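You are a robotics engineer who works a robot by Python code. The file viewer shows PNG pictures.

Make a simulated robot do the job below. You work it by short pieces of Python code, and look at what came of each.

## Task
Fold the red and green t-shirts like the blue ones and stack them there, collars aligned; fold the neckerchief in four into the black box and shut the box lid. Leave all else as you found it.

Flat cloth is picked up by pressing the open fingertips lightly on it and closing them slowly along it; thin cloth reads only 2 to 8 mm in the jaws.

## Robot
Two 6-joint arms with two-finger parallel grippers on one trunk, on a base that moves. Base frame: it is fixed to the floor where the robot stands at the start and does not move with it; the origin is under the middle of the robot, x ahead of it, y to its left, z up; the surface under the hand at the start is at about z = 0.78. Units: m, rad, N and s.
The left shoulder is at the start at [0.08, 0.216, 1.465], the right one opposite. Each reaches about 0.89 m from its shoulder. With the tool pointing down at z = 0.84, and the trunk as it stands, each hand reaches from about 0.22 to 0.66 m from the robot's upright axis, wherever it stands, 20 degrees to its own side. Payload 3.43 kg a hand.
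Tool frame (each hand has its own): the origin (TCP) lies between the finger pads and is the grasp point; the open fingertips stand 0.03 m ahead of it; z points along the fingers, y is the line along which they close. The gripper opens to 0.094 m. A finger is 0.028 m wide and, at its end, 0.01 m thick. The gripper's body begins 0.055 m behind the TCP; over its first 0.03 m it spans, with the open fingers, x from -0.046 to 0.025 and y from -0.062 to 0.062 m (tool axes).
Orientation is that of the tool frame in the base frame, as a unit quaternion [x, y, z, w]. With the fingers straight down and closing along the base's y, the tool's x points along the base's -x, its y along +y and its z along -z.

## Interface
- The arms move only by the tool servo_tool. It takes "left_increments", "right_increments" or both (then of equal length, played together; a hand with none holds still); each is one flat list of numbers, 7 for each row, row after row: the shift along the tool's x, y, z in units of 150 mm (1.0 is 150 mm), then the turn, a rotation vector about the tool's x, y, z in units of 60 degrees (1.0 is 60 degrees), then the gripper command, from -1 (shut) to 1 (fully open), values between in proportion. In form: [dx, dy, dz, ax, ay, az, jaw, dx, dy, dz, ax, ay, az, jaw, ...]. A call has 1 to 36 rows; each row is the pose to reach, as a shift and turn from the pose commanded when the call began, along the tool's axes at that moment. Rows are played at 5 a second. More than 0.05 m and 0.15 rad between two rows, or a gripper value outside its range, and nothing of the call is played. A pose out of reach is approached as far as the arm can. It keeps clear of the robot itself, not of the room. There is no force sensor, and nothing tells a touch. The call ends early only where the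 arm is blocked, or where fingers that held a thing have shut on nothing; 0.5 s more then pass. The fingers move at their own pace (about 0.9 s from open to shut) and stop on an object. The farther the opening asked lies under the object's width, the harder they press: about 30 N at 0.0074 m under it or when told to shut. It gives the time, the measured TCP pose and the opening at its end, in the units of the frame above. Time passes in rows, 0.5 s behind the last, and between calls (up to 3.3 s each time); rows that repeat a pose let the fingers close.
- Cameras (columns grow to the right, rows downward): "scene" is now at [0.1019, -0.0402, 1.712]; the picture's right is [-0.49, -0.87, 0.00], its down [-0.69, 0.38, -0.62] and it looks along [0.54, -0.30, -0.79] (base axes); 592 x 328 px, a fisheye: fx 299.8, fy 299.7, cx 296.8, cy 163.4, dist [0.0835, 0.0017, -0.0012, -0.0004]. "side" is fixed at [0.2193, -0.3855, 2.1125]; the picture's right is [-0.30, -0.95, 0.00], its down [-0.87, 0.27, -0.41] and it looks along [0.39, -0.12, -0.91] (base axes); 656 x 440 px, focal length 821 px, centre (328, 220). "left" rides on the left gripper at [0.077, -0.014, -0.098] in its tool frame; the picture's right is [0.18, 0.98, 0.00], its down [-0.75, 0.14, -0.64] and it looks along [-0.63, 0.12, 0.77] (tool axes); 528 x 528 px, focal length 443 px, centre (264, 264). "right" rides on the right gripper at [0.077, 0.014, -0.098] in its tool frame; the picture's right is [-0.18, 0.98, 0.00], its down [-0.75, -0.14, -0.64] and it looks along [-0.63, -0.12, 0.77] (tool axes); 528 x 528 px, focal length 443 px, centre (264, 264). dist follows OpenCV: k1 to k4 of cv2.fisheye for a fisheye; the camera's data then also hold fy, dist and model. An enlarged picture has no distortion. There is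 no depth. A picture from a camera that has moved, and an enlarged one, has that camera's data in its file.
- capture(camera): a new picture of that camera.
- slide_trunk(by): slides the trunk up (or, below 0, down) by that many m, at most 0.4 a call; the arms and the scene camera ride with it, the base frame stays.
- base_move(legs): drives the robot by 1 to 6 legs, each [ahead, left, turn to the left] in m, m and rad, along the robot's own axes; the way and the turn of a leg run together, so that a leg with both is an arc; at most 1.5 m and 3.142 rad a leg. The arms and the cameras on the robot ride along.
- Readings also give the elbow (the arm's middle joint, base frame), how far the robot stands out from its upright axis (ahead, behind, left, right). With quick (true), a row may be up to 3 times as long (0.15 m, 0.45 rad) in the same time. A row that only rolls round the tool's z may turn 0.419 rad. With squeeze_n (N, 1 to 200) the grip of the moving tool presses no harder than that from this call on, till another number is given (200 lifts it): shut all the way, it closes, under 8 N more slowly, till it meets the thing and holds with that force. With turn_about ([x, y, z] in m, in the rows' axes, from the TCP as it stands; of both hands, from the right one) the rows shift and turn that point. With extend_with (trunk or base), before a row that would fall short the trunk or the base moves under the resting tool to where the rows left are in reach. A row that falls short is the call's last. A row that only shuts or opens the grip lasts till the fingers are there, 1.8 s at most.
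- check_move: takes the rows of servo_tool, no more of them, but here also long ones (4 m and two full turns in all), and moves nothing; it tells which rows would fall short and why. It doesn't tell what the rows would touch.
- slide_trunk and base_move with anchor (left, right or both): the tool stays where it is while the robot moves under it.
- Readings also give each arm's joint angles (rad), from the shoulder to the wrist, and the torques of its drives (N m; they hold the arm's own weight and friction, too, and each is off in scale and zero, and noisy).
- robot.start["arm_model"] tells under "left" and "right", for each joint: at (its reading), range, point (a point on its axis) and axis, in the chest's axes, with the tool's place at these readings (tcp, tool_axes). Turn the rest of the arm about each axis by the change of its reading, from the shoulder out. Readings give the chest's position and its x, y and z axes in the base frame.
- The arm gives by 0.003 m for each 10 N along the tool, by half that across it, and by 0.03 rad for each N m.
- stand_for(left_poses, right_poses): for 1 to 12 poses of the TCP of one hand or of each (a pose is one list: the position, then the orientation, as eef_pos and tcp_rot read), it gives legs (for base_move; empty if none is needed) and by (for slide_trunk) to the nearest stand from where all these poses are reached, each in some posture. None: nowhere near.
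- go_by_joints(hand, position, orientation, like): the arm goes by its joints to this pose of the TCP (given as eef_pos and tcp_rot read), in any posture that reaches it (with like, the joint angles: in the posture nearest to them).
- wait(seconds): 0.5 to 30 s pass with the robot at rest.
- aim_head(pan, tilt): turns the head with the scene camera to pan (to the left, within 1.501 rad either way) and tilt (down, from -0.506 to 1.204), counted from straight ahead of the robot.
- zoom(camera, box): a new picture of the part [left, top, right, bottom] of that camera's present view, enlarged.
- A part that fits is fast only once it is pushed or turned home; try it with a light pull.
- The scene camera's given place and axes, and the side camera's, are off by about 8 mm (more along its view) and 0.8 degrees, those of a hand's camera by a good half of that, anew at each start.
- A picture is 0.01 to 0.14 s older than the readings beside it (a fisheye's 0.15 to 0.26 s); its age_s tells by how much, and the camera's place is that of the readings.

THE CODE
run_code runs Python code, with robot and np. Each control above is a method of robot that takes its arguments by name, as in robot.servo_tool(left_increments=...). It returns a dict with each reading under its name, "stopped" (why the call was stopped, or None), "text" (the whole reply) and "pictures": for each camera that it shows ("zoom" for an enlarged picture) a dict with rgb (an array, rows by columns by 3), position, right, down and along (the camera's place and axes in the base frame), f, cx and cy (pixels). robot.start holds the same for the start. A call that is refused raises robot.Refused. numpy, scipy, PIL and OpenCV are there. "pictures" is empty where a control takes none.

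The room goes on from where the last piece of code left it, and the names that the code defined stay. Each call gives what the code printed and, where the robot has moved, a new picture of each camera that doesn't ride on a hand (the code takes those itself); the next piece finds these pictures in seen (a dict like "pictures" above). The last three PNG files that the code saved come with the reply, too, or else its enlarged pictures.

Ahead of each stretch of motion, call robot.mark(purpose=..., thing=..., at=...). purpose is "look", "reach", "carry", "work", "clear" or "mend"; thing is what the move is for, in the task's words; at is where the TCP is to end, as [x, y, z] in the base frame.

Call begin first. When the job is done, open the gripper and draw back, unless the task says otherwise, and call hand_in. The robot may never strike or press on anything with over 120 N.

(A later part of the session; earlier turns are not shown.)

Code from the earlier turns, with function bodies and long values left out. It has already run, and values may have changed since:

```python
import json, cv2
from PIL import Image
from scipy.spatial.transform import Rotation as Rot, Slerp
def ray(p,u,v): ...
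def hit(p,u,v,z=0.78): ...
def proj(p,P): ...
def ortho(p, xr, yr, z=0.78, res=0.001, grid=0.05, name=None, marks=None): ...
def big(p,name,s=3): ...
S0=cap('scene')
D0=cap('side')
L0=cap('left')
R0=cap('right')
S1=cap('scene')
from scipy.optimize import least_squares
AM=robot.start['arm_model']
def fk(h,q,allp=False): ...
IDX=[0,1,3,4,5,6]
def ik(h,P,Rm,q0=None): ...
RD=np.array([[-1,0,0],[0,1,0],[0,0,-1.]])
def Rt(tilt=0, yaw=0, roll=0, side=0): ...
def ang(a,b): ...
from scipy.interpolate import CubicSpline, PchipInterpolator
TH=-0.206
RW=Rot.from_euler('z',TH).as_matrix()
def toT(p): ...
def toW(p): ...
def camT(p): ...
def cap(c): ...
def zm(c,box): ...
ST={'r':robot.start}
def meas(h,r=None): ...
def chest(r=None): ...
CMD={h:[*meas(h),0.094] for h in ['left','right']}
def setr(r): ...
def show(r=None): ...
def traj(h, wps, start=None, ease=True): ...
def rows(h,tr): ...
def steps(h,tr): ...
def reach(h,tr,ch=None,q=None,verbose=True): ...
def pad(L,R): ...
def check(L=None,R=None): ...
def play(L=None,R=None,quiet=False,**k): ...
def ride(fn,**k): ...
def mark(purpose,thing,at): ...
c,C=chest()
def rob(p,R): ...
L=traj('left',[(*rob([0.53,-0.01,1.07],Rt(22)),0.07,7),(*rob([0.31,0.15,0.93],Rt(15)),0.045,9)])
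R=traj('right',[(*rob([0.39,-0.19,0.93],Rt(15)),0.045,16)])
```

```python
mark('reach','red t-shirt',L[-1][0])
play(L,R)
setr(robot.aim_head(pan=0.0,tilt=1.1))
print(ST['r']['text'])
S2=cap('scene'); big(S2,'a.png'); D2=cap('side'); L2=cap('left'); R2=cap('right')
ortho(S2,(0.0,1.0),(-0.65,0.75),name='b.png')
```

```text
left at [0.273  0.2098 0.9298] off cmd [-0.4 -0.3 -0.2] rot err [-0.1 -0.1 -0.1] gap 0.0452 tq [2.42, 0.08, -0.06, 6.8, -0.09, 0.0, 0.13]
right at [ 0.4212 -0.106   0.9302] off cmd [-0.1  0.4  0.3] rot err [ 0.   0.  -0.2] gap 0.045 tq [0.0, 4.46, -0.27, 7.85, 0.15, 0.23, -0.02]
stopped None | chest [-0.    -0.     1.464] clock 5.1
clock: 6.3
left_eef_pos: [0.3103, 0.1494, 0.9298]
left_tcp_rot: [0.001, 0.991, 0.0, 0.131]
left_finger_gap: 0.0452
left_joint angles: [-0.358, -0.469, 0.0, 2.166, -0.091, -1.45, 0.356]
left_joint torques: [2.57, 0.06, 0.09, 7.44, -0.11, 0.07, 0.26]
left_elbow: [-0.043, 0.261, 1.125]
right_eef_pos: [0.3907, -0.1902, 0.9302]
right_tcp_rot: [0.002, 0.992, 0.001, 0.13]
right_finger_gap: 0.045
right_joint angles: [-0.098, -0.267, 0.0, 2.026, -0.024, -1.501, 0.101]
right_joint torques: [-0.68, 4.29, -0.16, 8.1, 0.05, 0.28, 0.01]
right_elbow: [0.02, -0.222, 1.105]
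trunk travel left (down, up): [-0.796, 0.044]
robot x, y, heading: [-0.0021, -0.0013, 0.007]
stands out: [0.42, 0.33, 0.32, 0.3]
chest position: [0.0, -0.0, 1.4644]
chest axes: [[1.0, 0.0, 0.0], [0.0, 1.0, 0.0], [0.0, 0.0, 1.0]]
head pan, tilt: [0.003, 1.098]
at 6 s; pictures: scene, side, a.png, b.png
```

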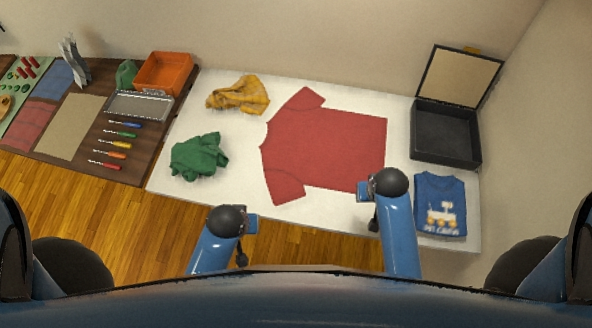

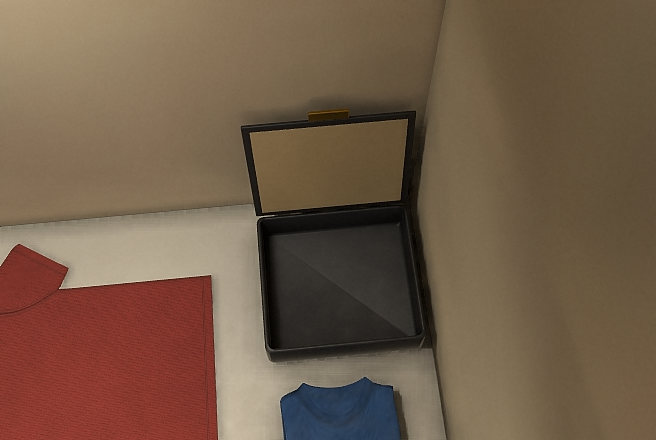

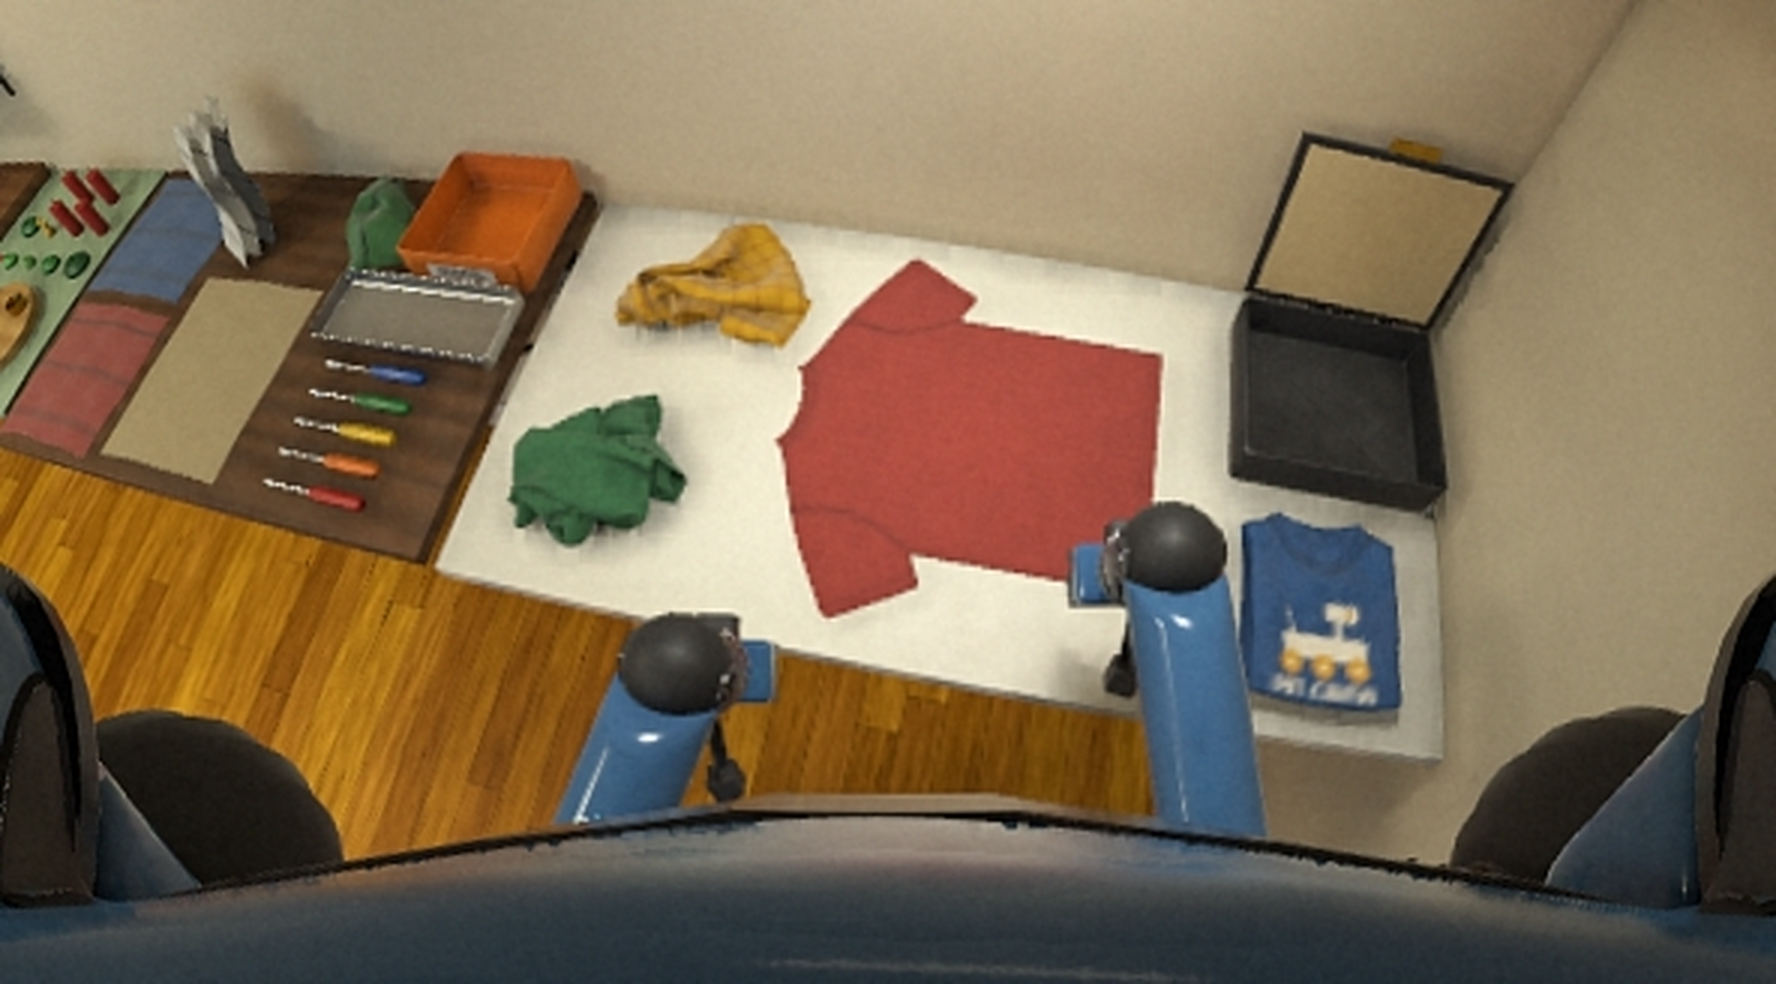

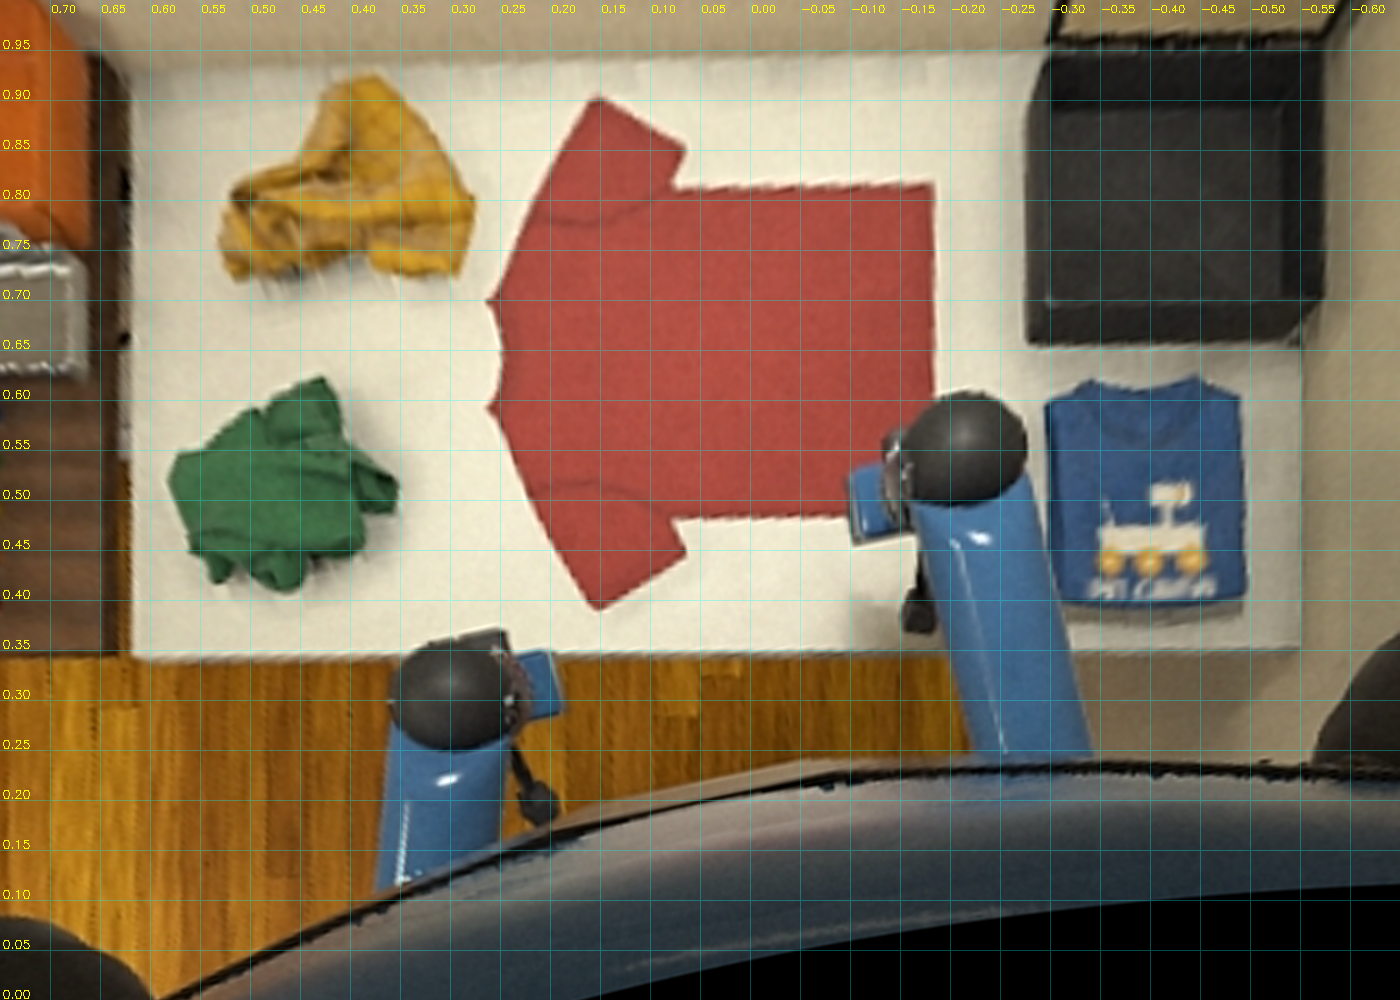

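```python
def zat(c,P,size,name=None,p=None):
    p=p or cap(c); u,v=proj(p,np.array(P,float)); H,W=p['rgb'].shape[:2]
    l=int(np.clip(u-size/2,0,W-size)); t=int(np.clip(v-size/2,0,H-size))
    z=zm(c,[l,t,l+size,t+size])
    if name: Image.fromarray(z['rgb']).save(name)
    return z
ZB=zat('scene',[0.5,-0.39,0.8],96,'a.png')
ZG=zat('scene',[0.52,0.47,0.8],80,'b.png')
ZY=zat('scene',[0.8,0.41,0.8],80,'c.png')
ZR=zat('scene',[0.63,0.04,0.78],160)
```

```text
at 6 s; pictures: a.png, b.png, c.png
```

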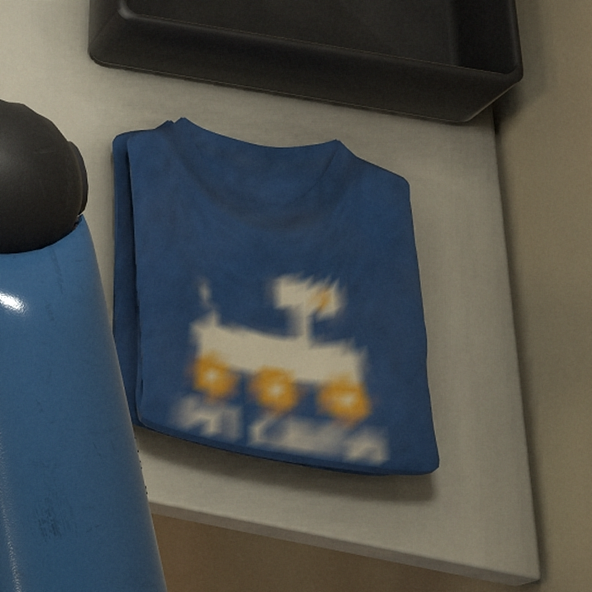

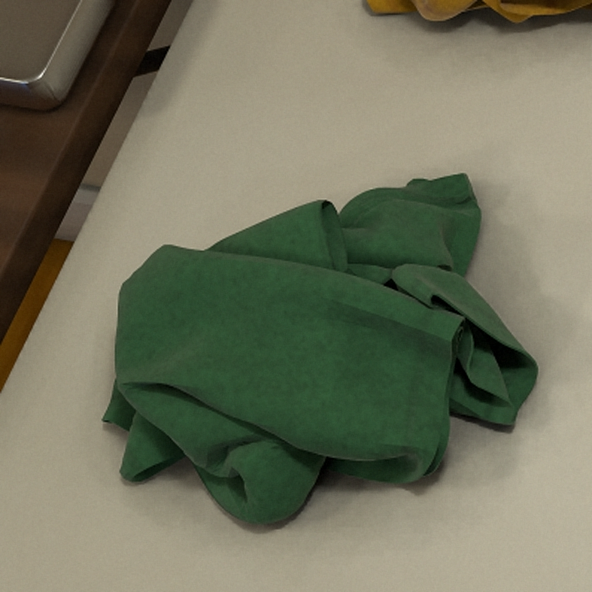

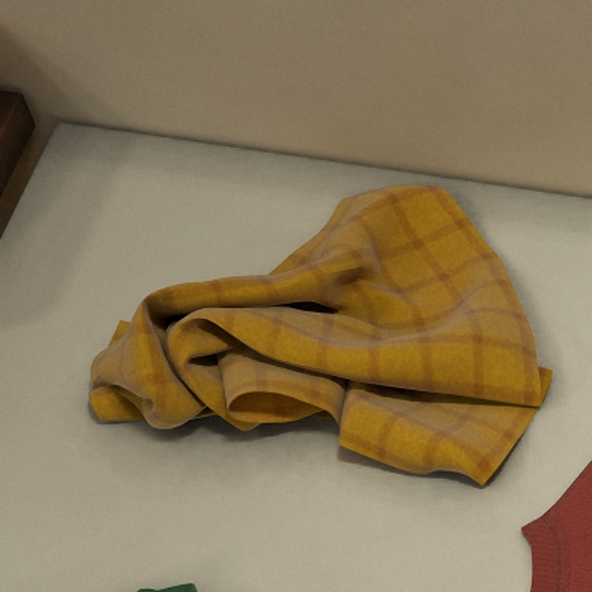

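```python
mark('reach','red t-shirt',[0.42,0.16,0.93])
r=ride(robot.base_move,legs=[[0.11,0.0,-0.206]])
print(r['text']); show()
S3=cap('scene'); L3=cap('left'); R3=cap('right')
ortho(S3,(0.2,1.0),(-0.6,0.7),name='a.png')
Image.fromarray(np.hstack([L3['rgb'],R3['rgb']])).save('b.png')
```

```text
clock: 8.0
left_eef_pos: [0.4415, 0.0737, 0.9305]
left_tcp_rot: [0.102, 0.986, -0.014, 0.132]
left_finger_gap: 0.0452
left_joint angles: [-0.356, -0.469, 0.0, 2.168, -0.091, -1.45, 0.353]
left_joint torques: [2.44, 0.38, 0.14, 7.66, -0.03, 0.2, 0.24]
left_elbow: [0.12, 0.254, 1.125]
right_eef_pos: [0.4507, -0.2756, 0.9312]
right_tcp_rot: [0.104, 0.986, -0.013, 0.131]
right_finger_gap: 0.045
right_joint angles: [-0.098, -0.267, 0.0, 2.026, -0.024, -1.499, 0.099]
right_joint torques: [-1.0, 4.27, -0.04, 8.28, -0.02, 0.41, 0.05]
right_elbow: [0.084, -0.232, 1.105]
trunk travel left (down, up): [-0.796, 0.044]
robot x, y, heading: [0.1083, -0.011, -0.199]
stands out: [0.42, 0.4, 0.33, 0.34]
chest position: [0.1061, -0.0094, 1.4644]
chest axes: [[0.9791, -0.2034, 0.0023], [0.2034, 0.9791, -0.0005], [-0.0022, 0.001, 1.0]]
head pan, tilt: [0.002, 1.098]
left at [0.4171 0.1624 0.9305] off cmd [-0.4  0.2 -0.1] rot err [-0.  -0.1 -0.1] gap 0.0452 tq [2.44, 0.38, 0.14, 7.66, -0.03, 0.2, 0.24]
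right at [ 0.4975 -0.1776  0.9312] off cmd [-0.3  0.   0.3] rot err [ 0.1 -0.  -0.3] gap 0.045 tq [-1.0, 4.27, -0.04, 8.28, -0.02, 0.41, 0.05]
stopped None | chest [0.106 0.013 1.464] clock 8.0
at 8 s; pictures: scene, side, a.png, b.png
```

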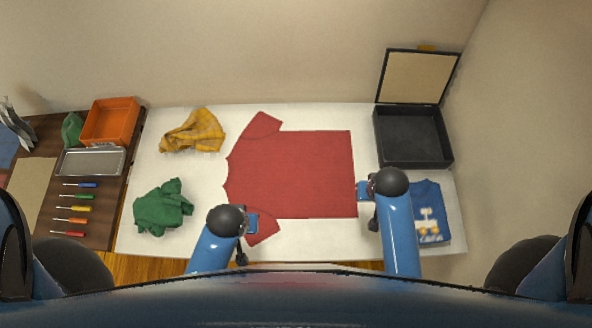

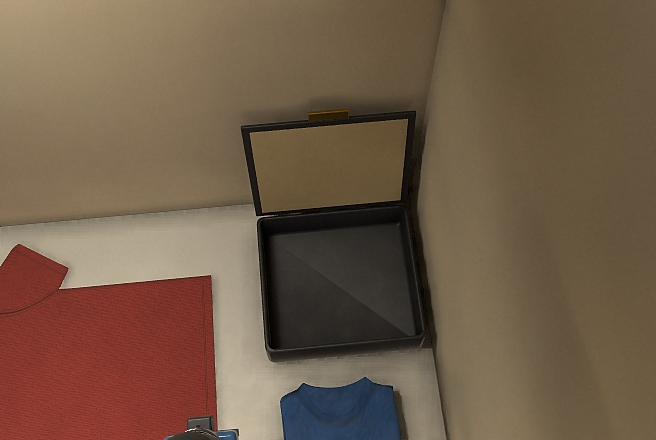

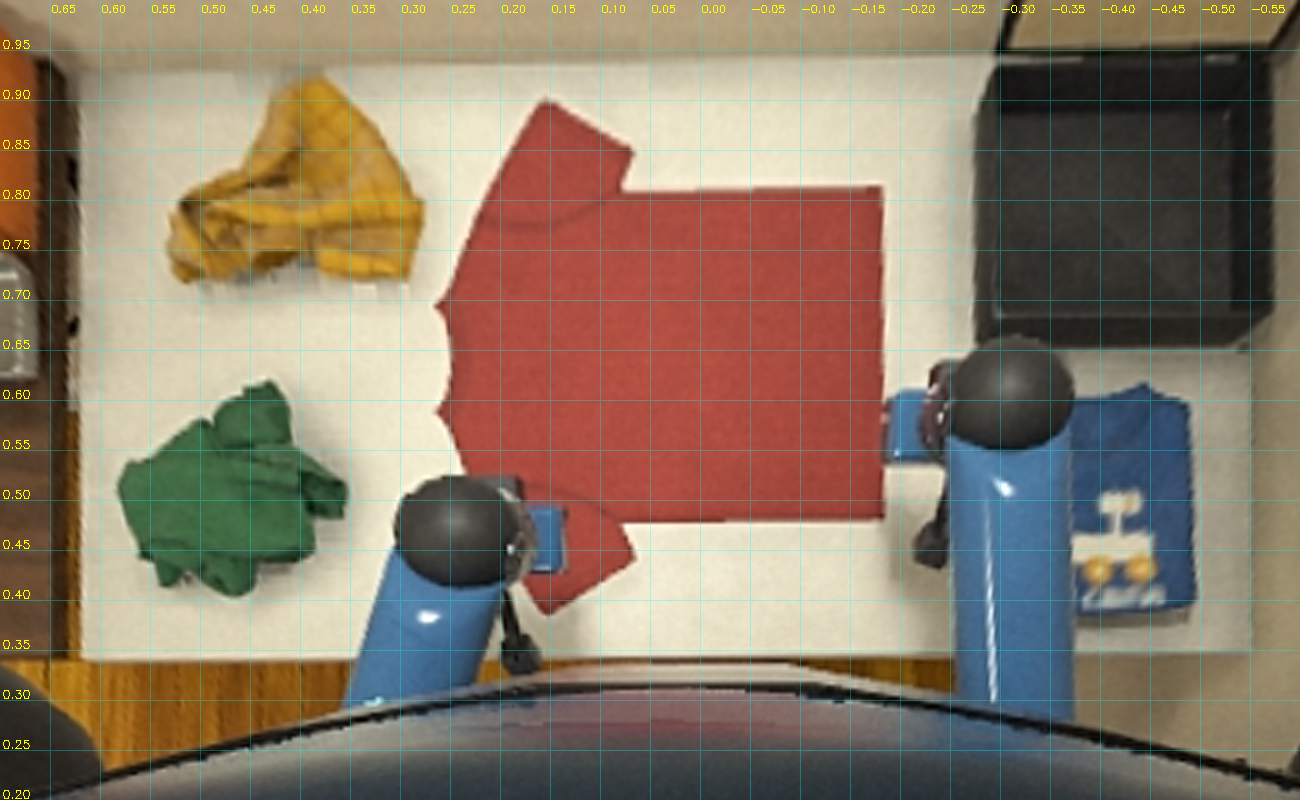

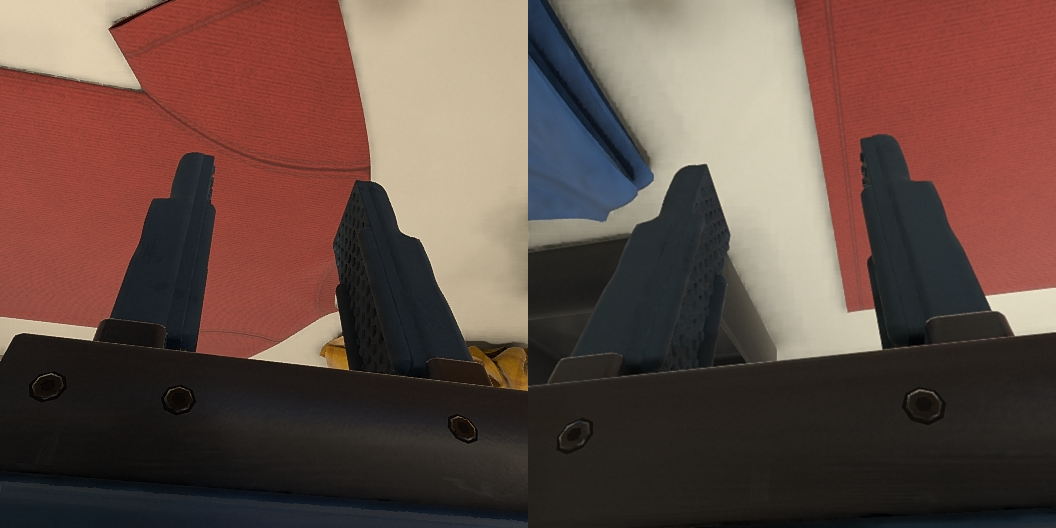

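```python
S0t,S1t,D0t,L0t,R0t=[camT(p) for p in (S0,S1,D0,L0,R0)]
ZR3=zat('scene',[0.64,0.04,0.78],150)
F0=np.array([(0.482,-0.183),(0.813,-0.182),(0.478,0.078),(0.808,0.078),(0.44,0.065),(0.848,0.067),(0.385,0.152),(0.90,0.154),(0.588,0.262),(0.695,0.265)])
views={'S0':S0t,'S1':S1t,'ZR':ZR,'ZR3':ZR3,'D':D2,'L0':L0t,'L2':L2,'L3':L3,'R2':R2,'R3':R3}
def redmask(rgb):
    a=rgb.astype(np.float32); return cv2.GaussianBlur((a[...,0]-a[...,1])/(a[...,0]+a[...,1]+20),(0,0),0.7)
tiles=[]
for k,p in views.items():
    im=p['rgb'].copy()
    for i,f in enumerate(F0):
        u,v=proj(p,[*f,0.78])
        if 0<u<im.shape[1] and 0<v<im.shape[0]:
            cv2.circle(im,(int(u),int(v)),2,(0,255,255),-1); cv2.putText(im,str(i),(int(u)+4,int(v)),0,0.4,(0,255,255),1)
    t=np.zeros((592,656,3),np.uint8); t[:im.shape[0],:im.shape[1]]=im; cv2.putText(t,k,(5,20),0,0.7,(255,255,0),2); tiles.append(t)
Image.fromarray(np.vstack([np.hstack(tiles[2:5]),np.hstack(tiles[5:8])])).save('a.png')
Image.fromarray(np.hstack(tiles[8:10])).save('b.png')
```

```text
at 8 s; pictures: a.png, b.png
```

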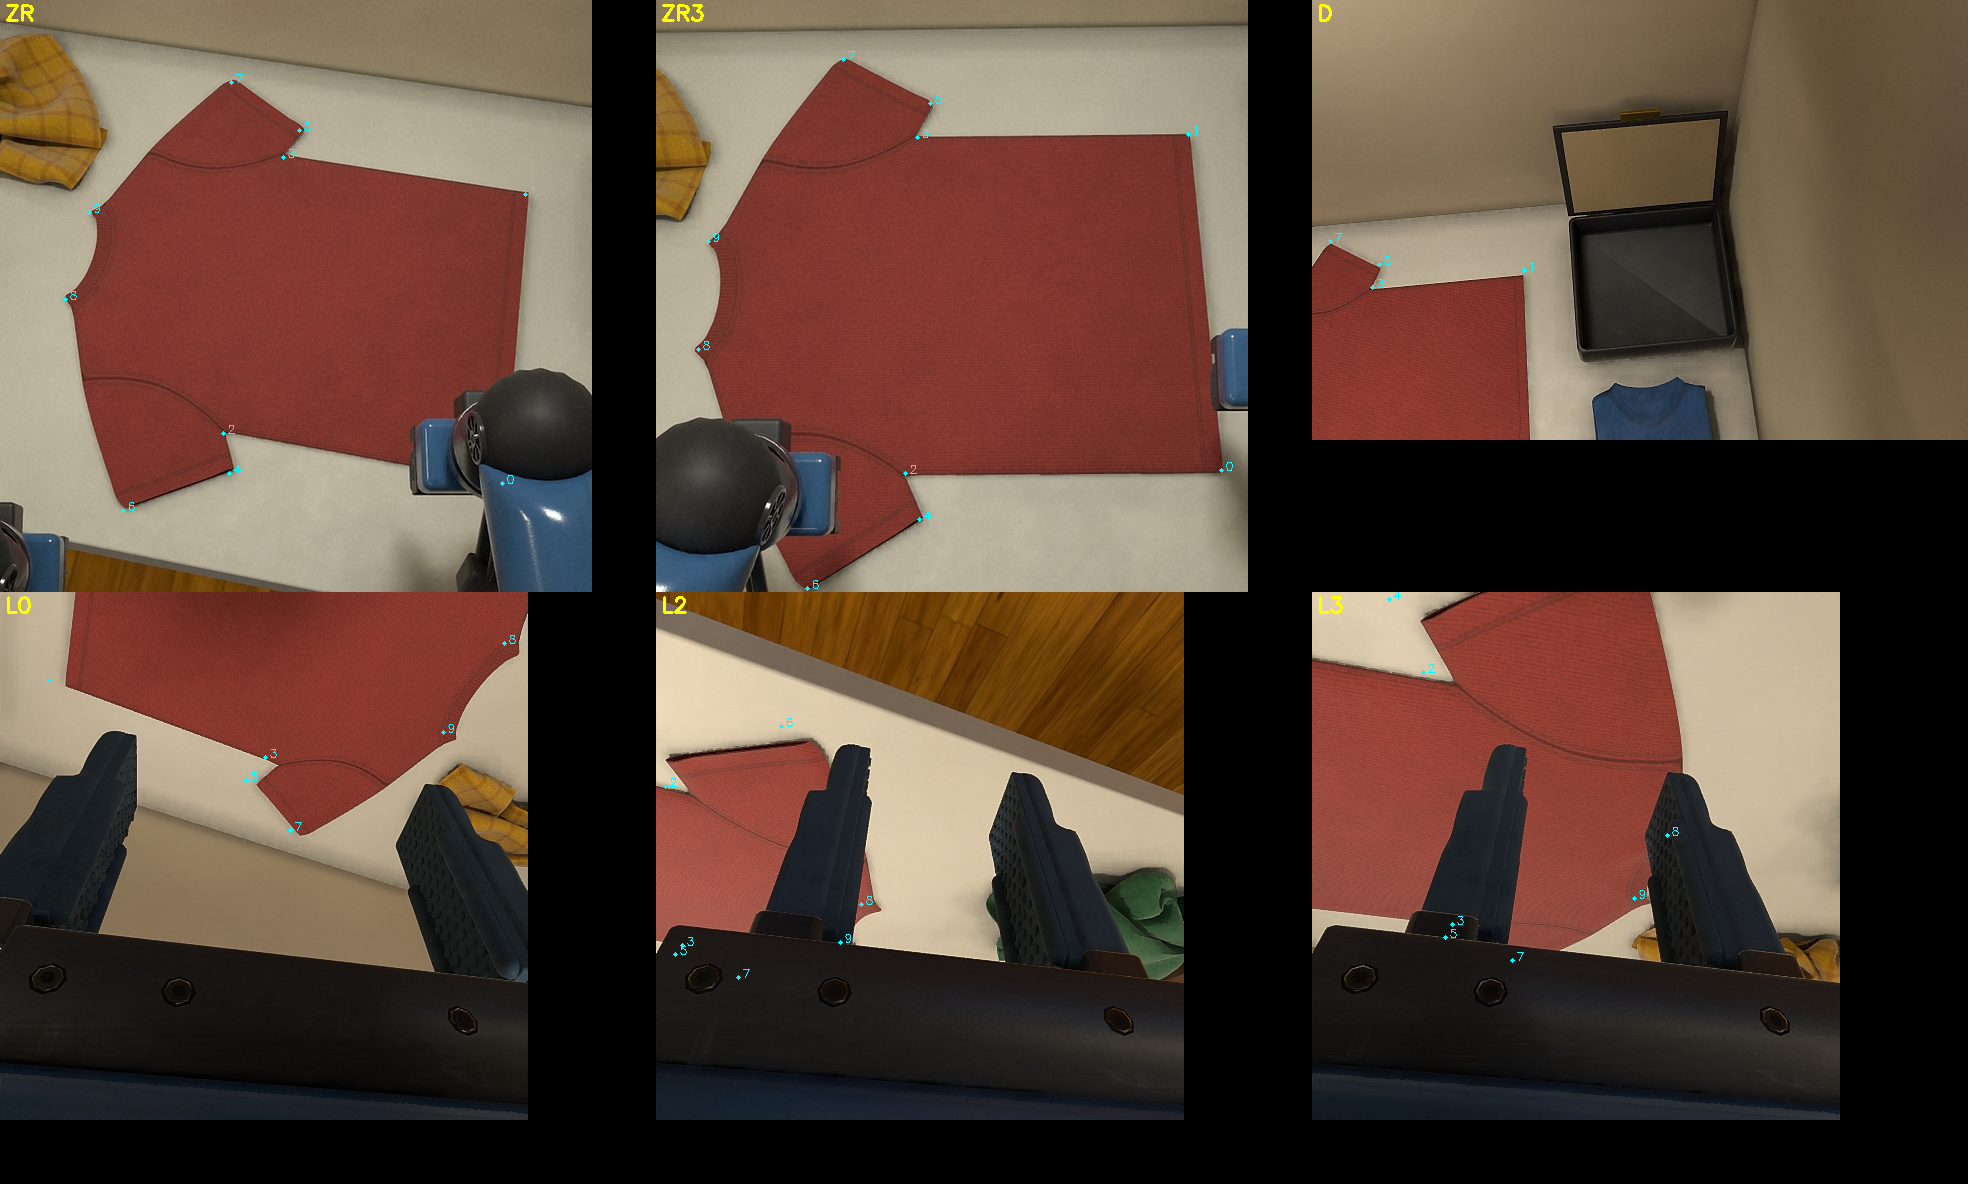

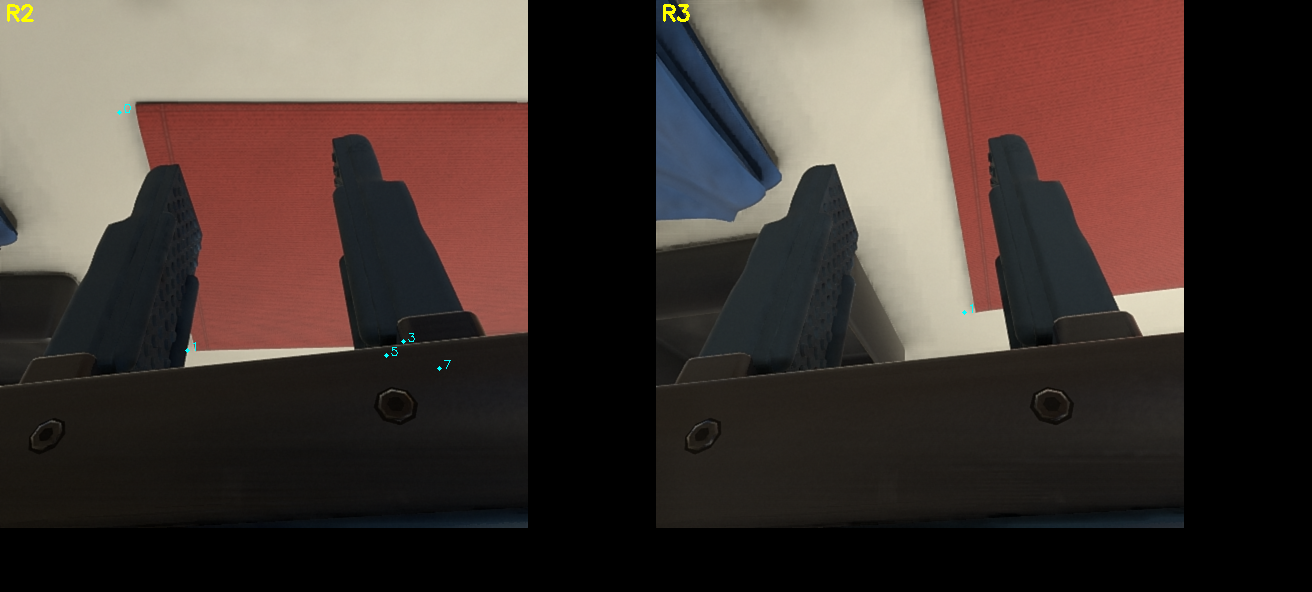

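```python
OBS={'ZR':{1:(528,193),2:(224,433),3:(285,156),4:(235,469),5:(303,131),6:(124,507),7:(233,80),8:(66,297),9:(92,211)},
'ZR3':{0:(566,472),1:(534,135),2:(249,475),3:(262,137),4:(267,518),5:(277,103),6:(152,588),7:(188,58),8:(40,348),9:(54,241)},
'D':{1:(211.5,275.5),3:(59,289),5:(68,268),7:(19,244)},
'L0':{1:(66,95),7:(303,243),5:(257,192),3:(278,173),9:(456,148),8:(519,62)},
'L2':{4:(10,167),2:(35,202),6:(158,148),8:(225,318)},'L3':{4:(109,29),2:(143,91)},
'R2':{0:(136,103),1:(197,350)},'R3':{1:(319,312)},
'S0':{1:(852/3,501/3),0:(934/3,723/3),6:(652/3,888/3),4:(723/3,817/3),2:(706/3,791/3)},
'S1':{1:(1354/3,600/3),0:(1271/3,835/3),6:(951/3,762/3),4:(1050/3,757/3)}}
WHO={'ZR':'scene','ZR3':'scene','S0':'scene','S1':'scene','D':'side','L0':'left','L2':'left','L3':'left','R2':'right','R3':'right'}
def corr(p,e):
    q=dict(p); M=np.c_[p['right'],p['down'],p['along']]
    q['position']=p['position']+M@e[:3]; M2=M@Rot.from_rotvec(e[3:]).as_matrix()
    q['right'],q['down'],q['along']=M2.T; return q
CN=['scene','side','left','right']
def toolcam(h,p):
    P,R=meas(h,robot.start); q=dict(p); q['position']=R.T@(p['position']-P)
    for k in ['right','down','along']: q[k]=R.T@p[k]
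    return q
TC={'left':toolcam('left',L0t),'right':toolcam('right',R0t)}
TIP=[('left',-0.047,(136,143)),('left',0.047,(425,193)),('left',-0.0226,(214,156)),('left',0.0226,(356,181)),('right',-0.047,(104,177)),('right',0.047,(419,125)),('right',-0.0225,(179,165)),('right',0.0225,(333,139))]
def res(x):
    E={c:x[6*i:6*i+6] for i,c in enumerate(CN)}; z=x[24]; a,b=x[25:27]; F=x[27:].reshape(-1,2); o=[]
    for k,ob in OBS.items():
        p=corr(views[k],E[WHO[k]]); s=0.6 if k in('S0','S1') else 1.5
        for i,uv in ob.items(): o+=list((np.array(proj(p,[*F[i],z]))-uv)/s)
    for h,y,uv in TIP: o+=list((np.array(proj(corr(TC[h],E[h]),[a,y+np.sign(y)*b,0.03]))-uv)/2)
    for c in CN:
        k=1 if c in('scene','side') else 0.55
        o+=list(E[c][:3]/(np.array([0.005,0.005,0.008])*k))+list(E[c][3:]/(0.009*k))
    o+=[(z-0.783)/0.006,(a-0.012)/0.003,b/0.002]
    return np.array(o)
s=least_squares(res,np.r_[np.zeros(24),0.783,0.012,0,F0.ravel()],x_scale=0.01)
x=s.x; cov=np.linalg.inv(s.jac.T@s.jac); sd=np.sqrt(np.diag(cov))
for i,c in enumerate(CN): print(c,(x[6*i:6*i+3]*1000).round(1),np.degrees(x[6*i+3:6*i+6]).round(2))
print('z',x[24].round(4),sd[24].round(4),'tip',x[25:27].round(4)); FR=x[27:].reshape(-1,2); print(FR.round(4)); print(sd[27:31].round(4),'rms',np.sqrt((s.fun**2).mean()))
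EC={c:x[6*i:6*i+6].copy() for i,c in enumerate(CN)}
```

```text
scene [-2.7  0.3 -5.7] [ 0.13 -0.59  0.23]
side [-1.  -0.9 -1.7] [ 0.27 -0.4  -0.13]
left [-5.1 -1.8 -4.2] [-0.17 -0.06  0.05]
right [1.9 1.4 6.3] [-0.21 -0.14 -0.29]
z 0.783 0.0016 tip [0.0129 0.0013]
[[ 0.4803 -0.1705]
 [ 0.8124 -0.1702]
 [ 0.4768  0.0903]
 [ 0.8105  0.0909]
 [ 0.4433  0.075 ]
 [ 0.8485  0.0772]
 [ 0.3853  0.1662]
 [ 0.9033  0.1675]
 [ 0.5901  0.2781]
 [ 0.6971  0.2784]]
[0.0015 0.0009 0.002  0.0013] rms 0.6147504624714765
at 8 s; pictures: none, as the robot has not moved
```

```python
def cap(c): return corr(camT(robot.capture(camera=c)['pictures'][c]),EC[c])
def zm(c,box): return corr(camT(robot.zoom(camera=c,box=[int(b) for b in box])['pictures']['zoom']),EC[c])
def tri(*obs):
    A=np.zeros((3,3));b=np.zeros(3)
    for p,u,v in obs:
        d=ray(p,u,v);M=np.eye(3)-np.outer(d,d);A+=M;b+=M@p['position']
    P=np.linalg.solve(A,b)
    return P.round(4),[round(float(np.linalg.norm(np.cross(P-p['position'],ray(p,u,v))))*1000,1) for p,u,v in obs]
ZBc=corr(ZB,EC['scene']);Dc=corr(D2,EC['side']);R0c=corr(R0t,EC['right']);S2c=corr(S2,EC['scene'])
print('collar L',tri((ZBc,183,117),(Dc,304,383),(R0c,393,250)))
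print('collar R',tri((ZBc,337,139),(Dc,366,377),(R0c,269,250)))
print('shoulder R',tri((ZBc,409,183),(Dc,393,387),(R0c,216,228)))
for n,uv in dict(shL=(130,135),botL=(138,424),botR=(439,472),lowL=(112,138)).items(): print(n,hit(ZBc,*uv,0.805).round(3))
ortho(ZBc,(0.33,0.7),(-0.56,-0.22),z=0.805,res=0.0005,name='a.png')
ZD=zm('side',[230,90,450,380]); Image.fromarray(ZD['rgb']).save('b.png')
ZX=zat('scene',[0.82,-0.4,0.88],130,'c.png')
```

```text
collar L (array([ 0.6011, -0.3148,  0.8132]), [1.1, 1.2, 0.6])
collar R (array([ 0.6026, -0.4142,  0.8147]), [0.6, 0.3, 0.3])
shoulder R (array([ 0.5801, -0.4558,  0.8175]), [1.8, 1.8, 0.5])
shL [ 0.584 -0.284  0.805]
botL [ 0.387 -0.293  0.805]
botR [ 0.395 -0.47   0.805]
lowL [ 0.579 -0.272  0.805]
at 8 s; pictures: a.png, b.png, c.png
```

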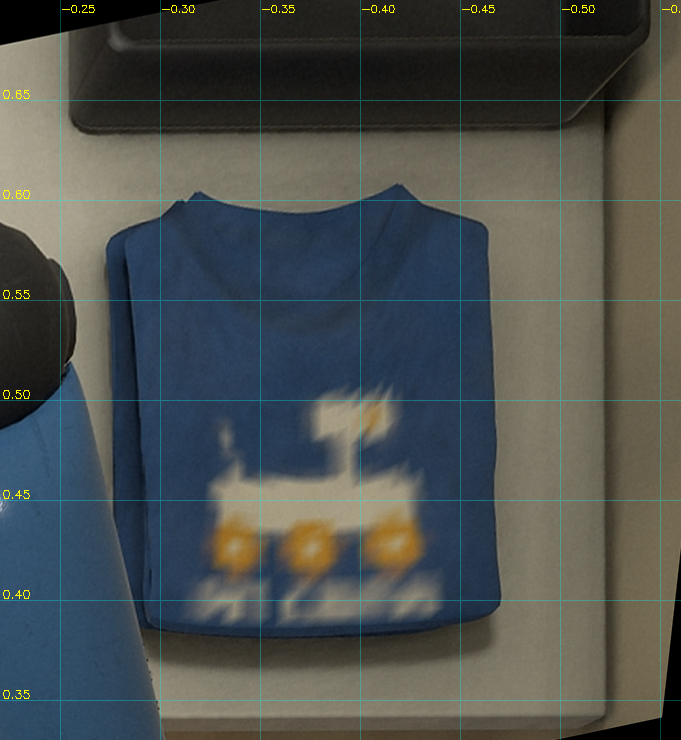

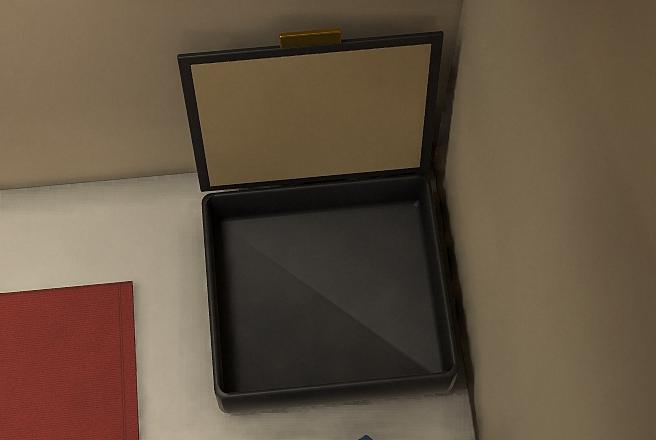

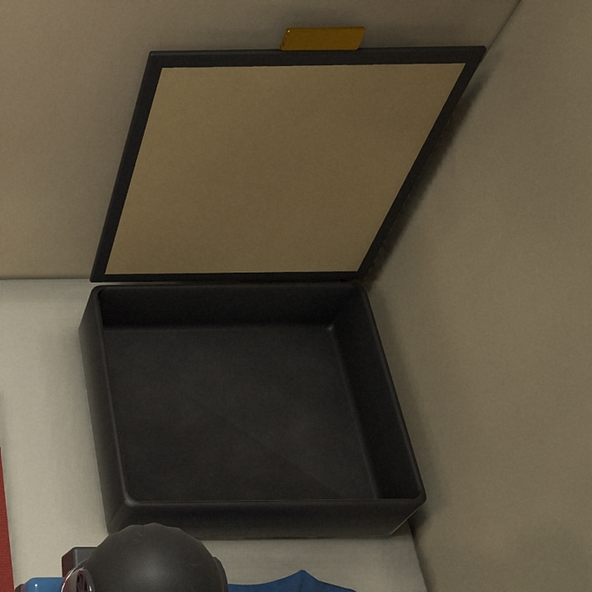

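```python
def tcp(tip,R): return np.asarray(tip,float)-0.03*R[:,2]
def tipof(h,cmd=True):
    p,R=CMD[h][:2] if cmd else meas(h); return p+0.03*R[:,2]
def low(R): return 0.013*abs(R[2,0])   # lowest finger corner lies this far under the tip centre
def arc(a,b,h,R0,R1,n,g=0.0,rot_pow=1.0):
    # tip centre from a to b over a half ellipse of height h
    a=np.array(a,float);b=np.array(b,float);o=[]
    rv=Rot.from_matrix(R1@R0.T).as_rotvec()
    for i in range(1,n+1):
        t=i/n; s=0.5*t+0.5*(3*t*t-2*t**3); ph=np.pi*s
        w=(1-np.cos(ph))/2
        p=a+(b-a)*w+np.array([0,0,h*np.sin(ph)])
        R=Rot.from_rotvec(rv*s**rot_pow).as_matrix()@R0
        o.append((tcp(p,R),R,g))
    return o
for cz in [1.43,1.40,1.37,1.34]:
    ch=(np.array([0.106,0.013,cz]),np.eye(3)); print(cz)
    for h,a,b,hh,t1 in [('left',[0.422,0.154,0.79],[0.682,0.154,0.797],0.09,-15),('right',[0.499,-0.122,0.79],[0.605,-0.122,0.797],0.04,-22)]:
        reach(h,arc(a,b,hh,Rt(40),Rt(t1),20,rot_pow=1.2),ch)
```

```text
1.43
left rows 20 steps (np.float64(0.11), np.float64(0.421)) unreached [(19, np.float64(0.007))] q end [-0.13  0.84  0.    0.22  0.04 -1.29  0.12] max dq 0.29
right rows 20 steps (np.float64(0.128), np.float64(0.419)) unreached [] q end [-0.16  0.54  0.    0.74  0.06 -1.67  0.15] max dq 0.12
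1.4
left rows 20 steps (np.float64(0.11), np.float64(0.421)) unreached [] q end [-0.13  0.74  0.    0.52  0.03 -1.52  0.13] max dq 0.18
right rows 20 steps (np.float64(0.128), np.float64(0.419)) unreached [] q end [-0.16  0.5   0.    0.92  0.06 -1.8   0.16] max dq 0.11
1.37
left rows 20 steps (np.float64(0.11), np.float64(0.421)) unreached [] q end [-0.13  0.67  0.    0.75  0.03 -1.68  0.13] max dq 0.15
right rows 20 steps (np.float64(0.128), np.float64(0.419)) unreached [] q end [-0.16  0.47  0.    1.06  0.06 -1.91  0.17] max dq 0.1
1.34
left rows 20 steps (np.float64(0.11), np.float64(0.421)) unreached [] q end [-0.13  0.64  0.    0.9   0.04 -1.8   0.14] max dq 0.14
right rows 20 steps (np.float64(0.128), np.float64(0.419)) unreached [(15, np.float64(0.002)), (16, np.float64(0.004)), (17, np.float64(0.006)), (18, np.float64(0.006)), (19, np.float64(0.006))] q end [-0.16  0.46  0.    1.16  0.07 -1.99  0.17] max dq 0.1
at 8 s; pictures: none, as the robot has not moved
```

```python
R40=Rt(40)
gl=np.array([0.422,0.154,0.783+low(R40)]); gr=np.array([0.499,-0.140,0.783+low(R40)])
mark('reach','red t-shirt',tcp(gl,R40))
ride(robot.slide_trunk,by=-0.08)
up=np.array([0,0,0.004])
L=traj('left',[(tcp(gl+up,R40),R40,0.038,7)]); R=traj('right',[(tcp(gr+up,R40),R40,0.038,7)])
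play(L,R)
def hands(name='b.png'):
    global Lc,Rc
    Lc=cap('left');Rc=cap('right'); Image.fromarray(np.hstack([Lc['rgb'][::-1,::-1],Rc['rgb'][::-1,::-1]])).save(name)
hands()
```

```text
left at [0.4027 0.1537 0.8188] off cmd [-0.  -0.3  0.5] rot err [-0.1 -0.2 -0.3] gap 0.0382 tq [2.89, -3.7, 0.05, 7.48, -0.39, 0.12, 0.17]
right at [ 0.4793 -0.1402  0.8191] off cmd [-0.4 -0.2  0.8] rot err [ 0.3  0.  -0.3] gap 0.039 tq [-0.93, 0.48, -0.13, 7.68, -0.25, 0.74, 0.08]
stopped None | chest [0.11  0.012 1.384] clock 11.4
at 11 s; pictures: scene, side, b.png
```

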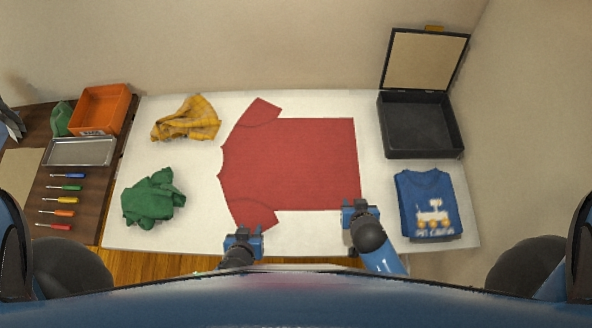

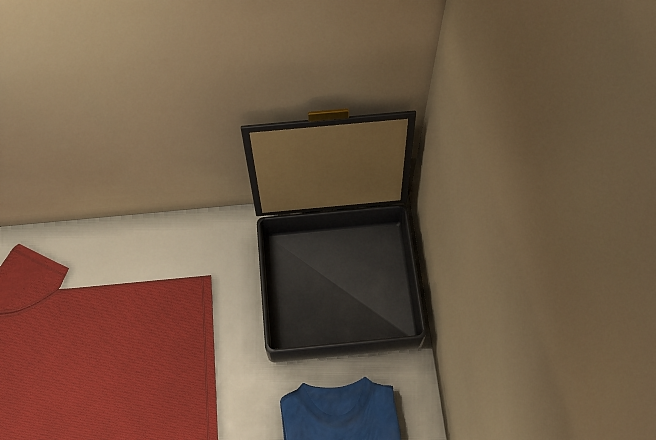

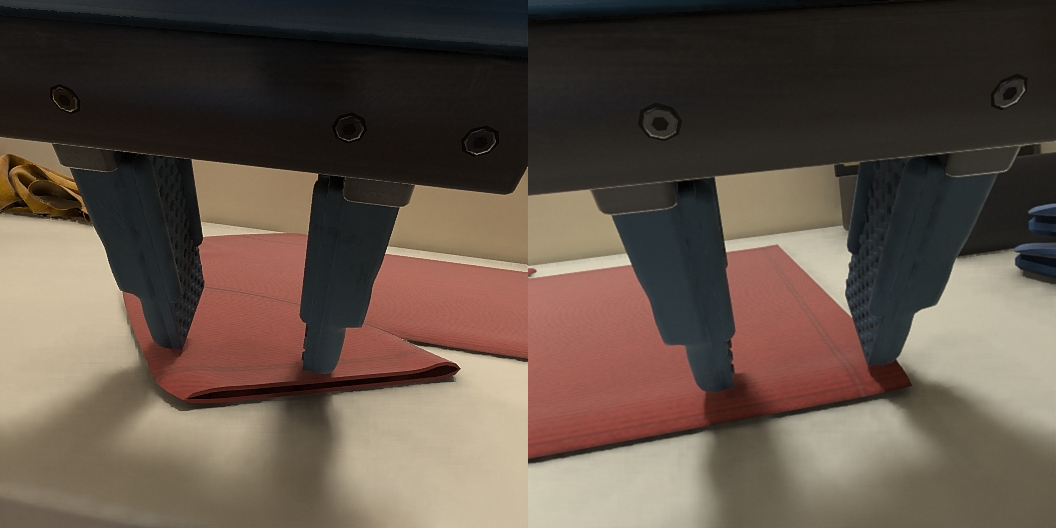

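```python
def dz(h,d,n=2): return traj(h,[(CMD[h][0]+np.array([0,0,d]),None,None,n)])
play(dz('left',-0.006),dz('right',-0.006)); hands()
```

```text
left at [0.4025 0.1537 0.8142] off cmd [-0.2 -0.3  1.9] rot err [-0.2 -0.4 -0.4] gap 0.0382 tq [2.72, -4.69, -0.59, 5.5, -0.03, -0.06, 0.2]
right at [ 0.4791 -0.1397  0.8136] off cmd [-0.6  0.3  1.3] rot err [-0.1 -0.2 -0.2] gap 0.038 tq [-0.55, -0.26, -0.11, 7.14, -0.06, 0.38, 0.0]
stopped None | chest [0.109 0.012 1.384] clock 12.5
at 13 s; pictures: scene, side, b.png
```

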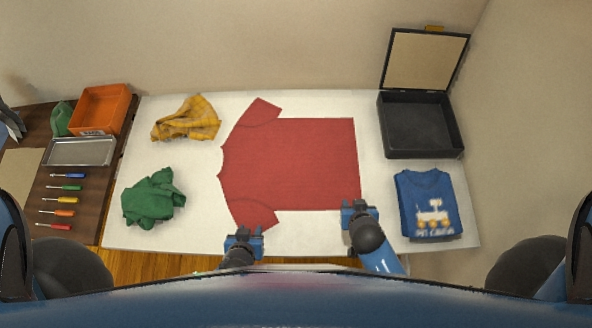

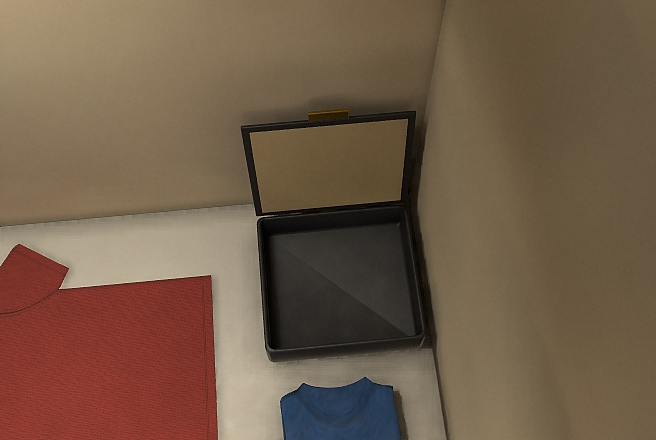

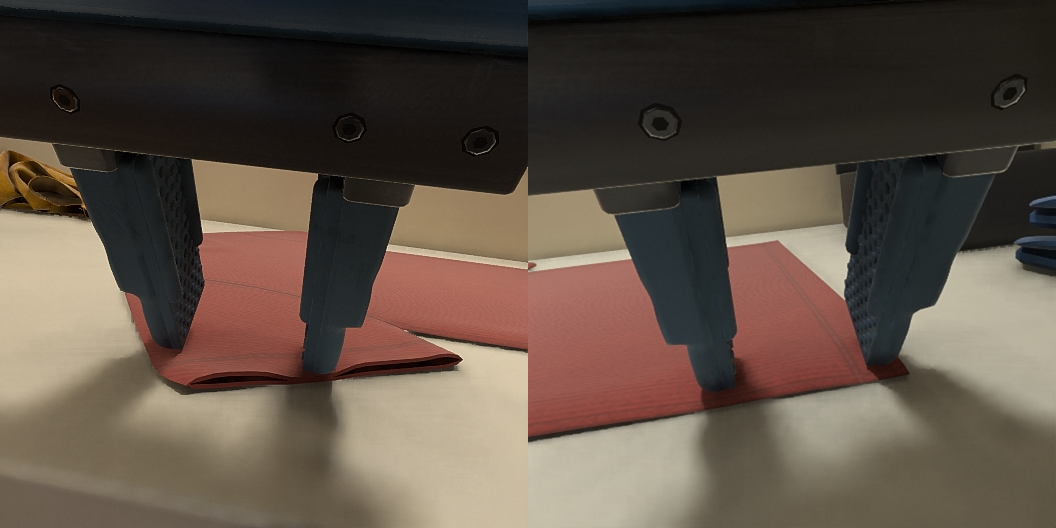

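```python
def pinch(h,shift=(0,0,0),n=6,hold=2):
    p,R,g=CMD[h]; o=[]
    for i in range(1,n+1): o.append((p+np.array(shift)*i/n,R,g*(1-i/n)))
    return o+[o[-1]]*hold
mark('work','red t-shirt',CMD['left'][0])
CR=pinch('right',(0,0.015,0)); CR=[(p-np.array([0,0,0.0008]),R,g) for p,R,g in CR]
play(pinch('left'),CR); hands()
Z=zat('scene',[0.55,0.03,0.78],190,'a.png')
```

```text
left at [0.4024 0.1537 0.8141] off cmd [-0.3 -0.3  1.8] rot err [-0.3 -0.6  0.1] gap 0.0035 tq [3.24, -4.21, -0.06, 5.12, -0.16, -0.32, 0.15]
right at [ 0.4794 -0.1255  0.8136] off cmd [-0.3 -0.5  2.1] rot err [-0.2 -0.2 -0.3] gap 0.002 tq [-0.6, 0.42, -0.12, 6.36, 0.14, 0.38, 0.02]
stopped None | chest [0.109 0.012 1.384] clock 14.2
at 14 s; pictures: scene, side, b.png, a.png
```

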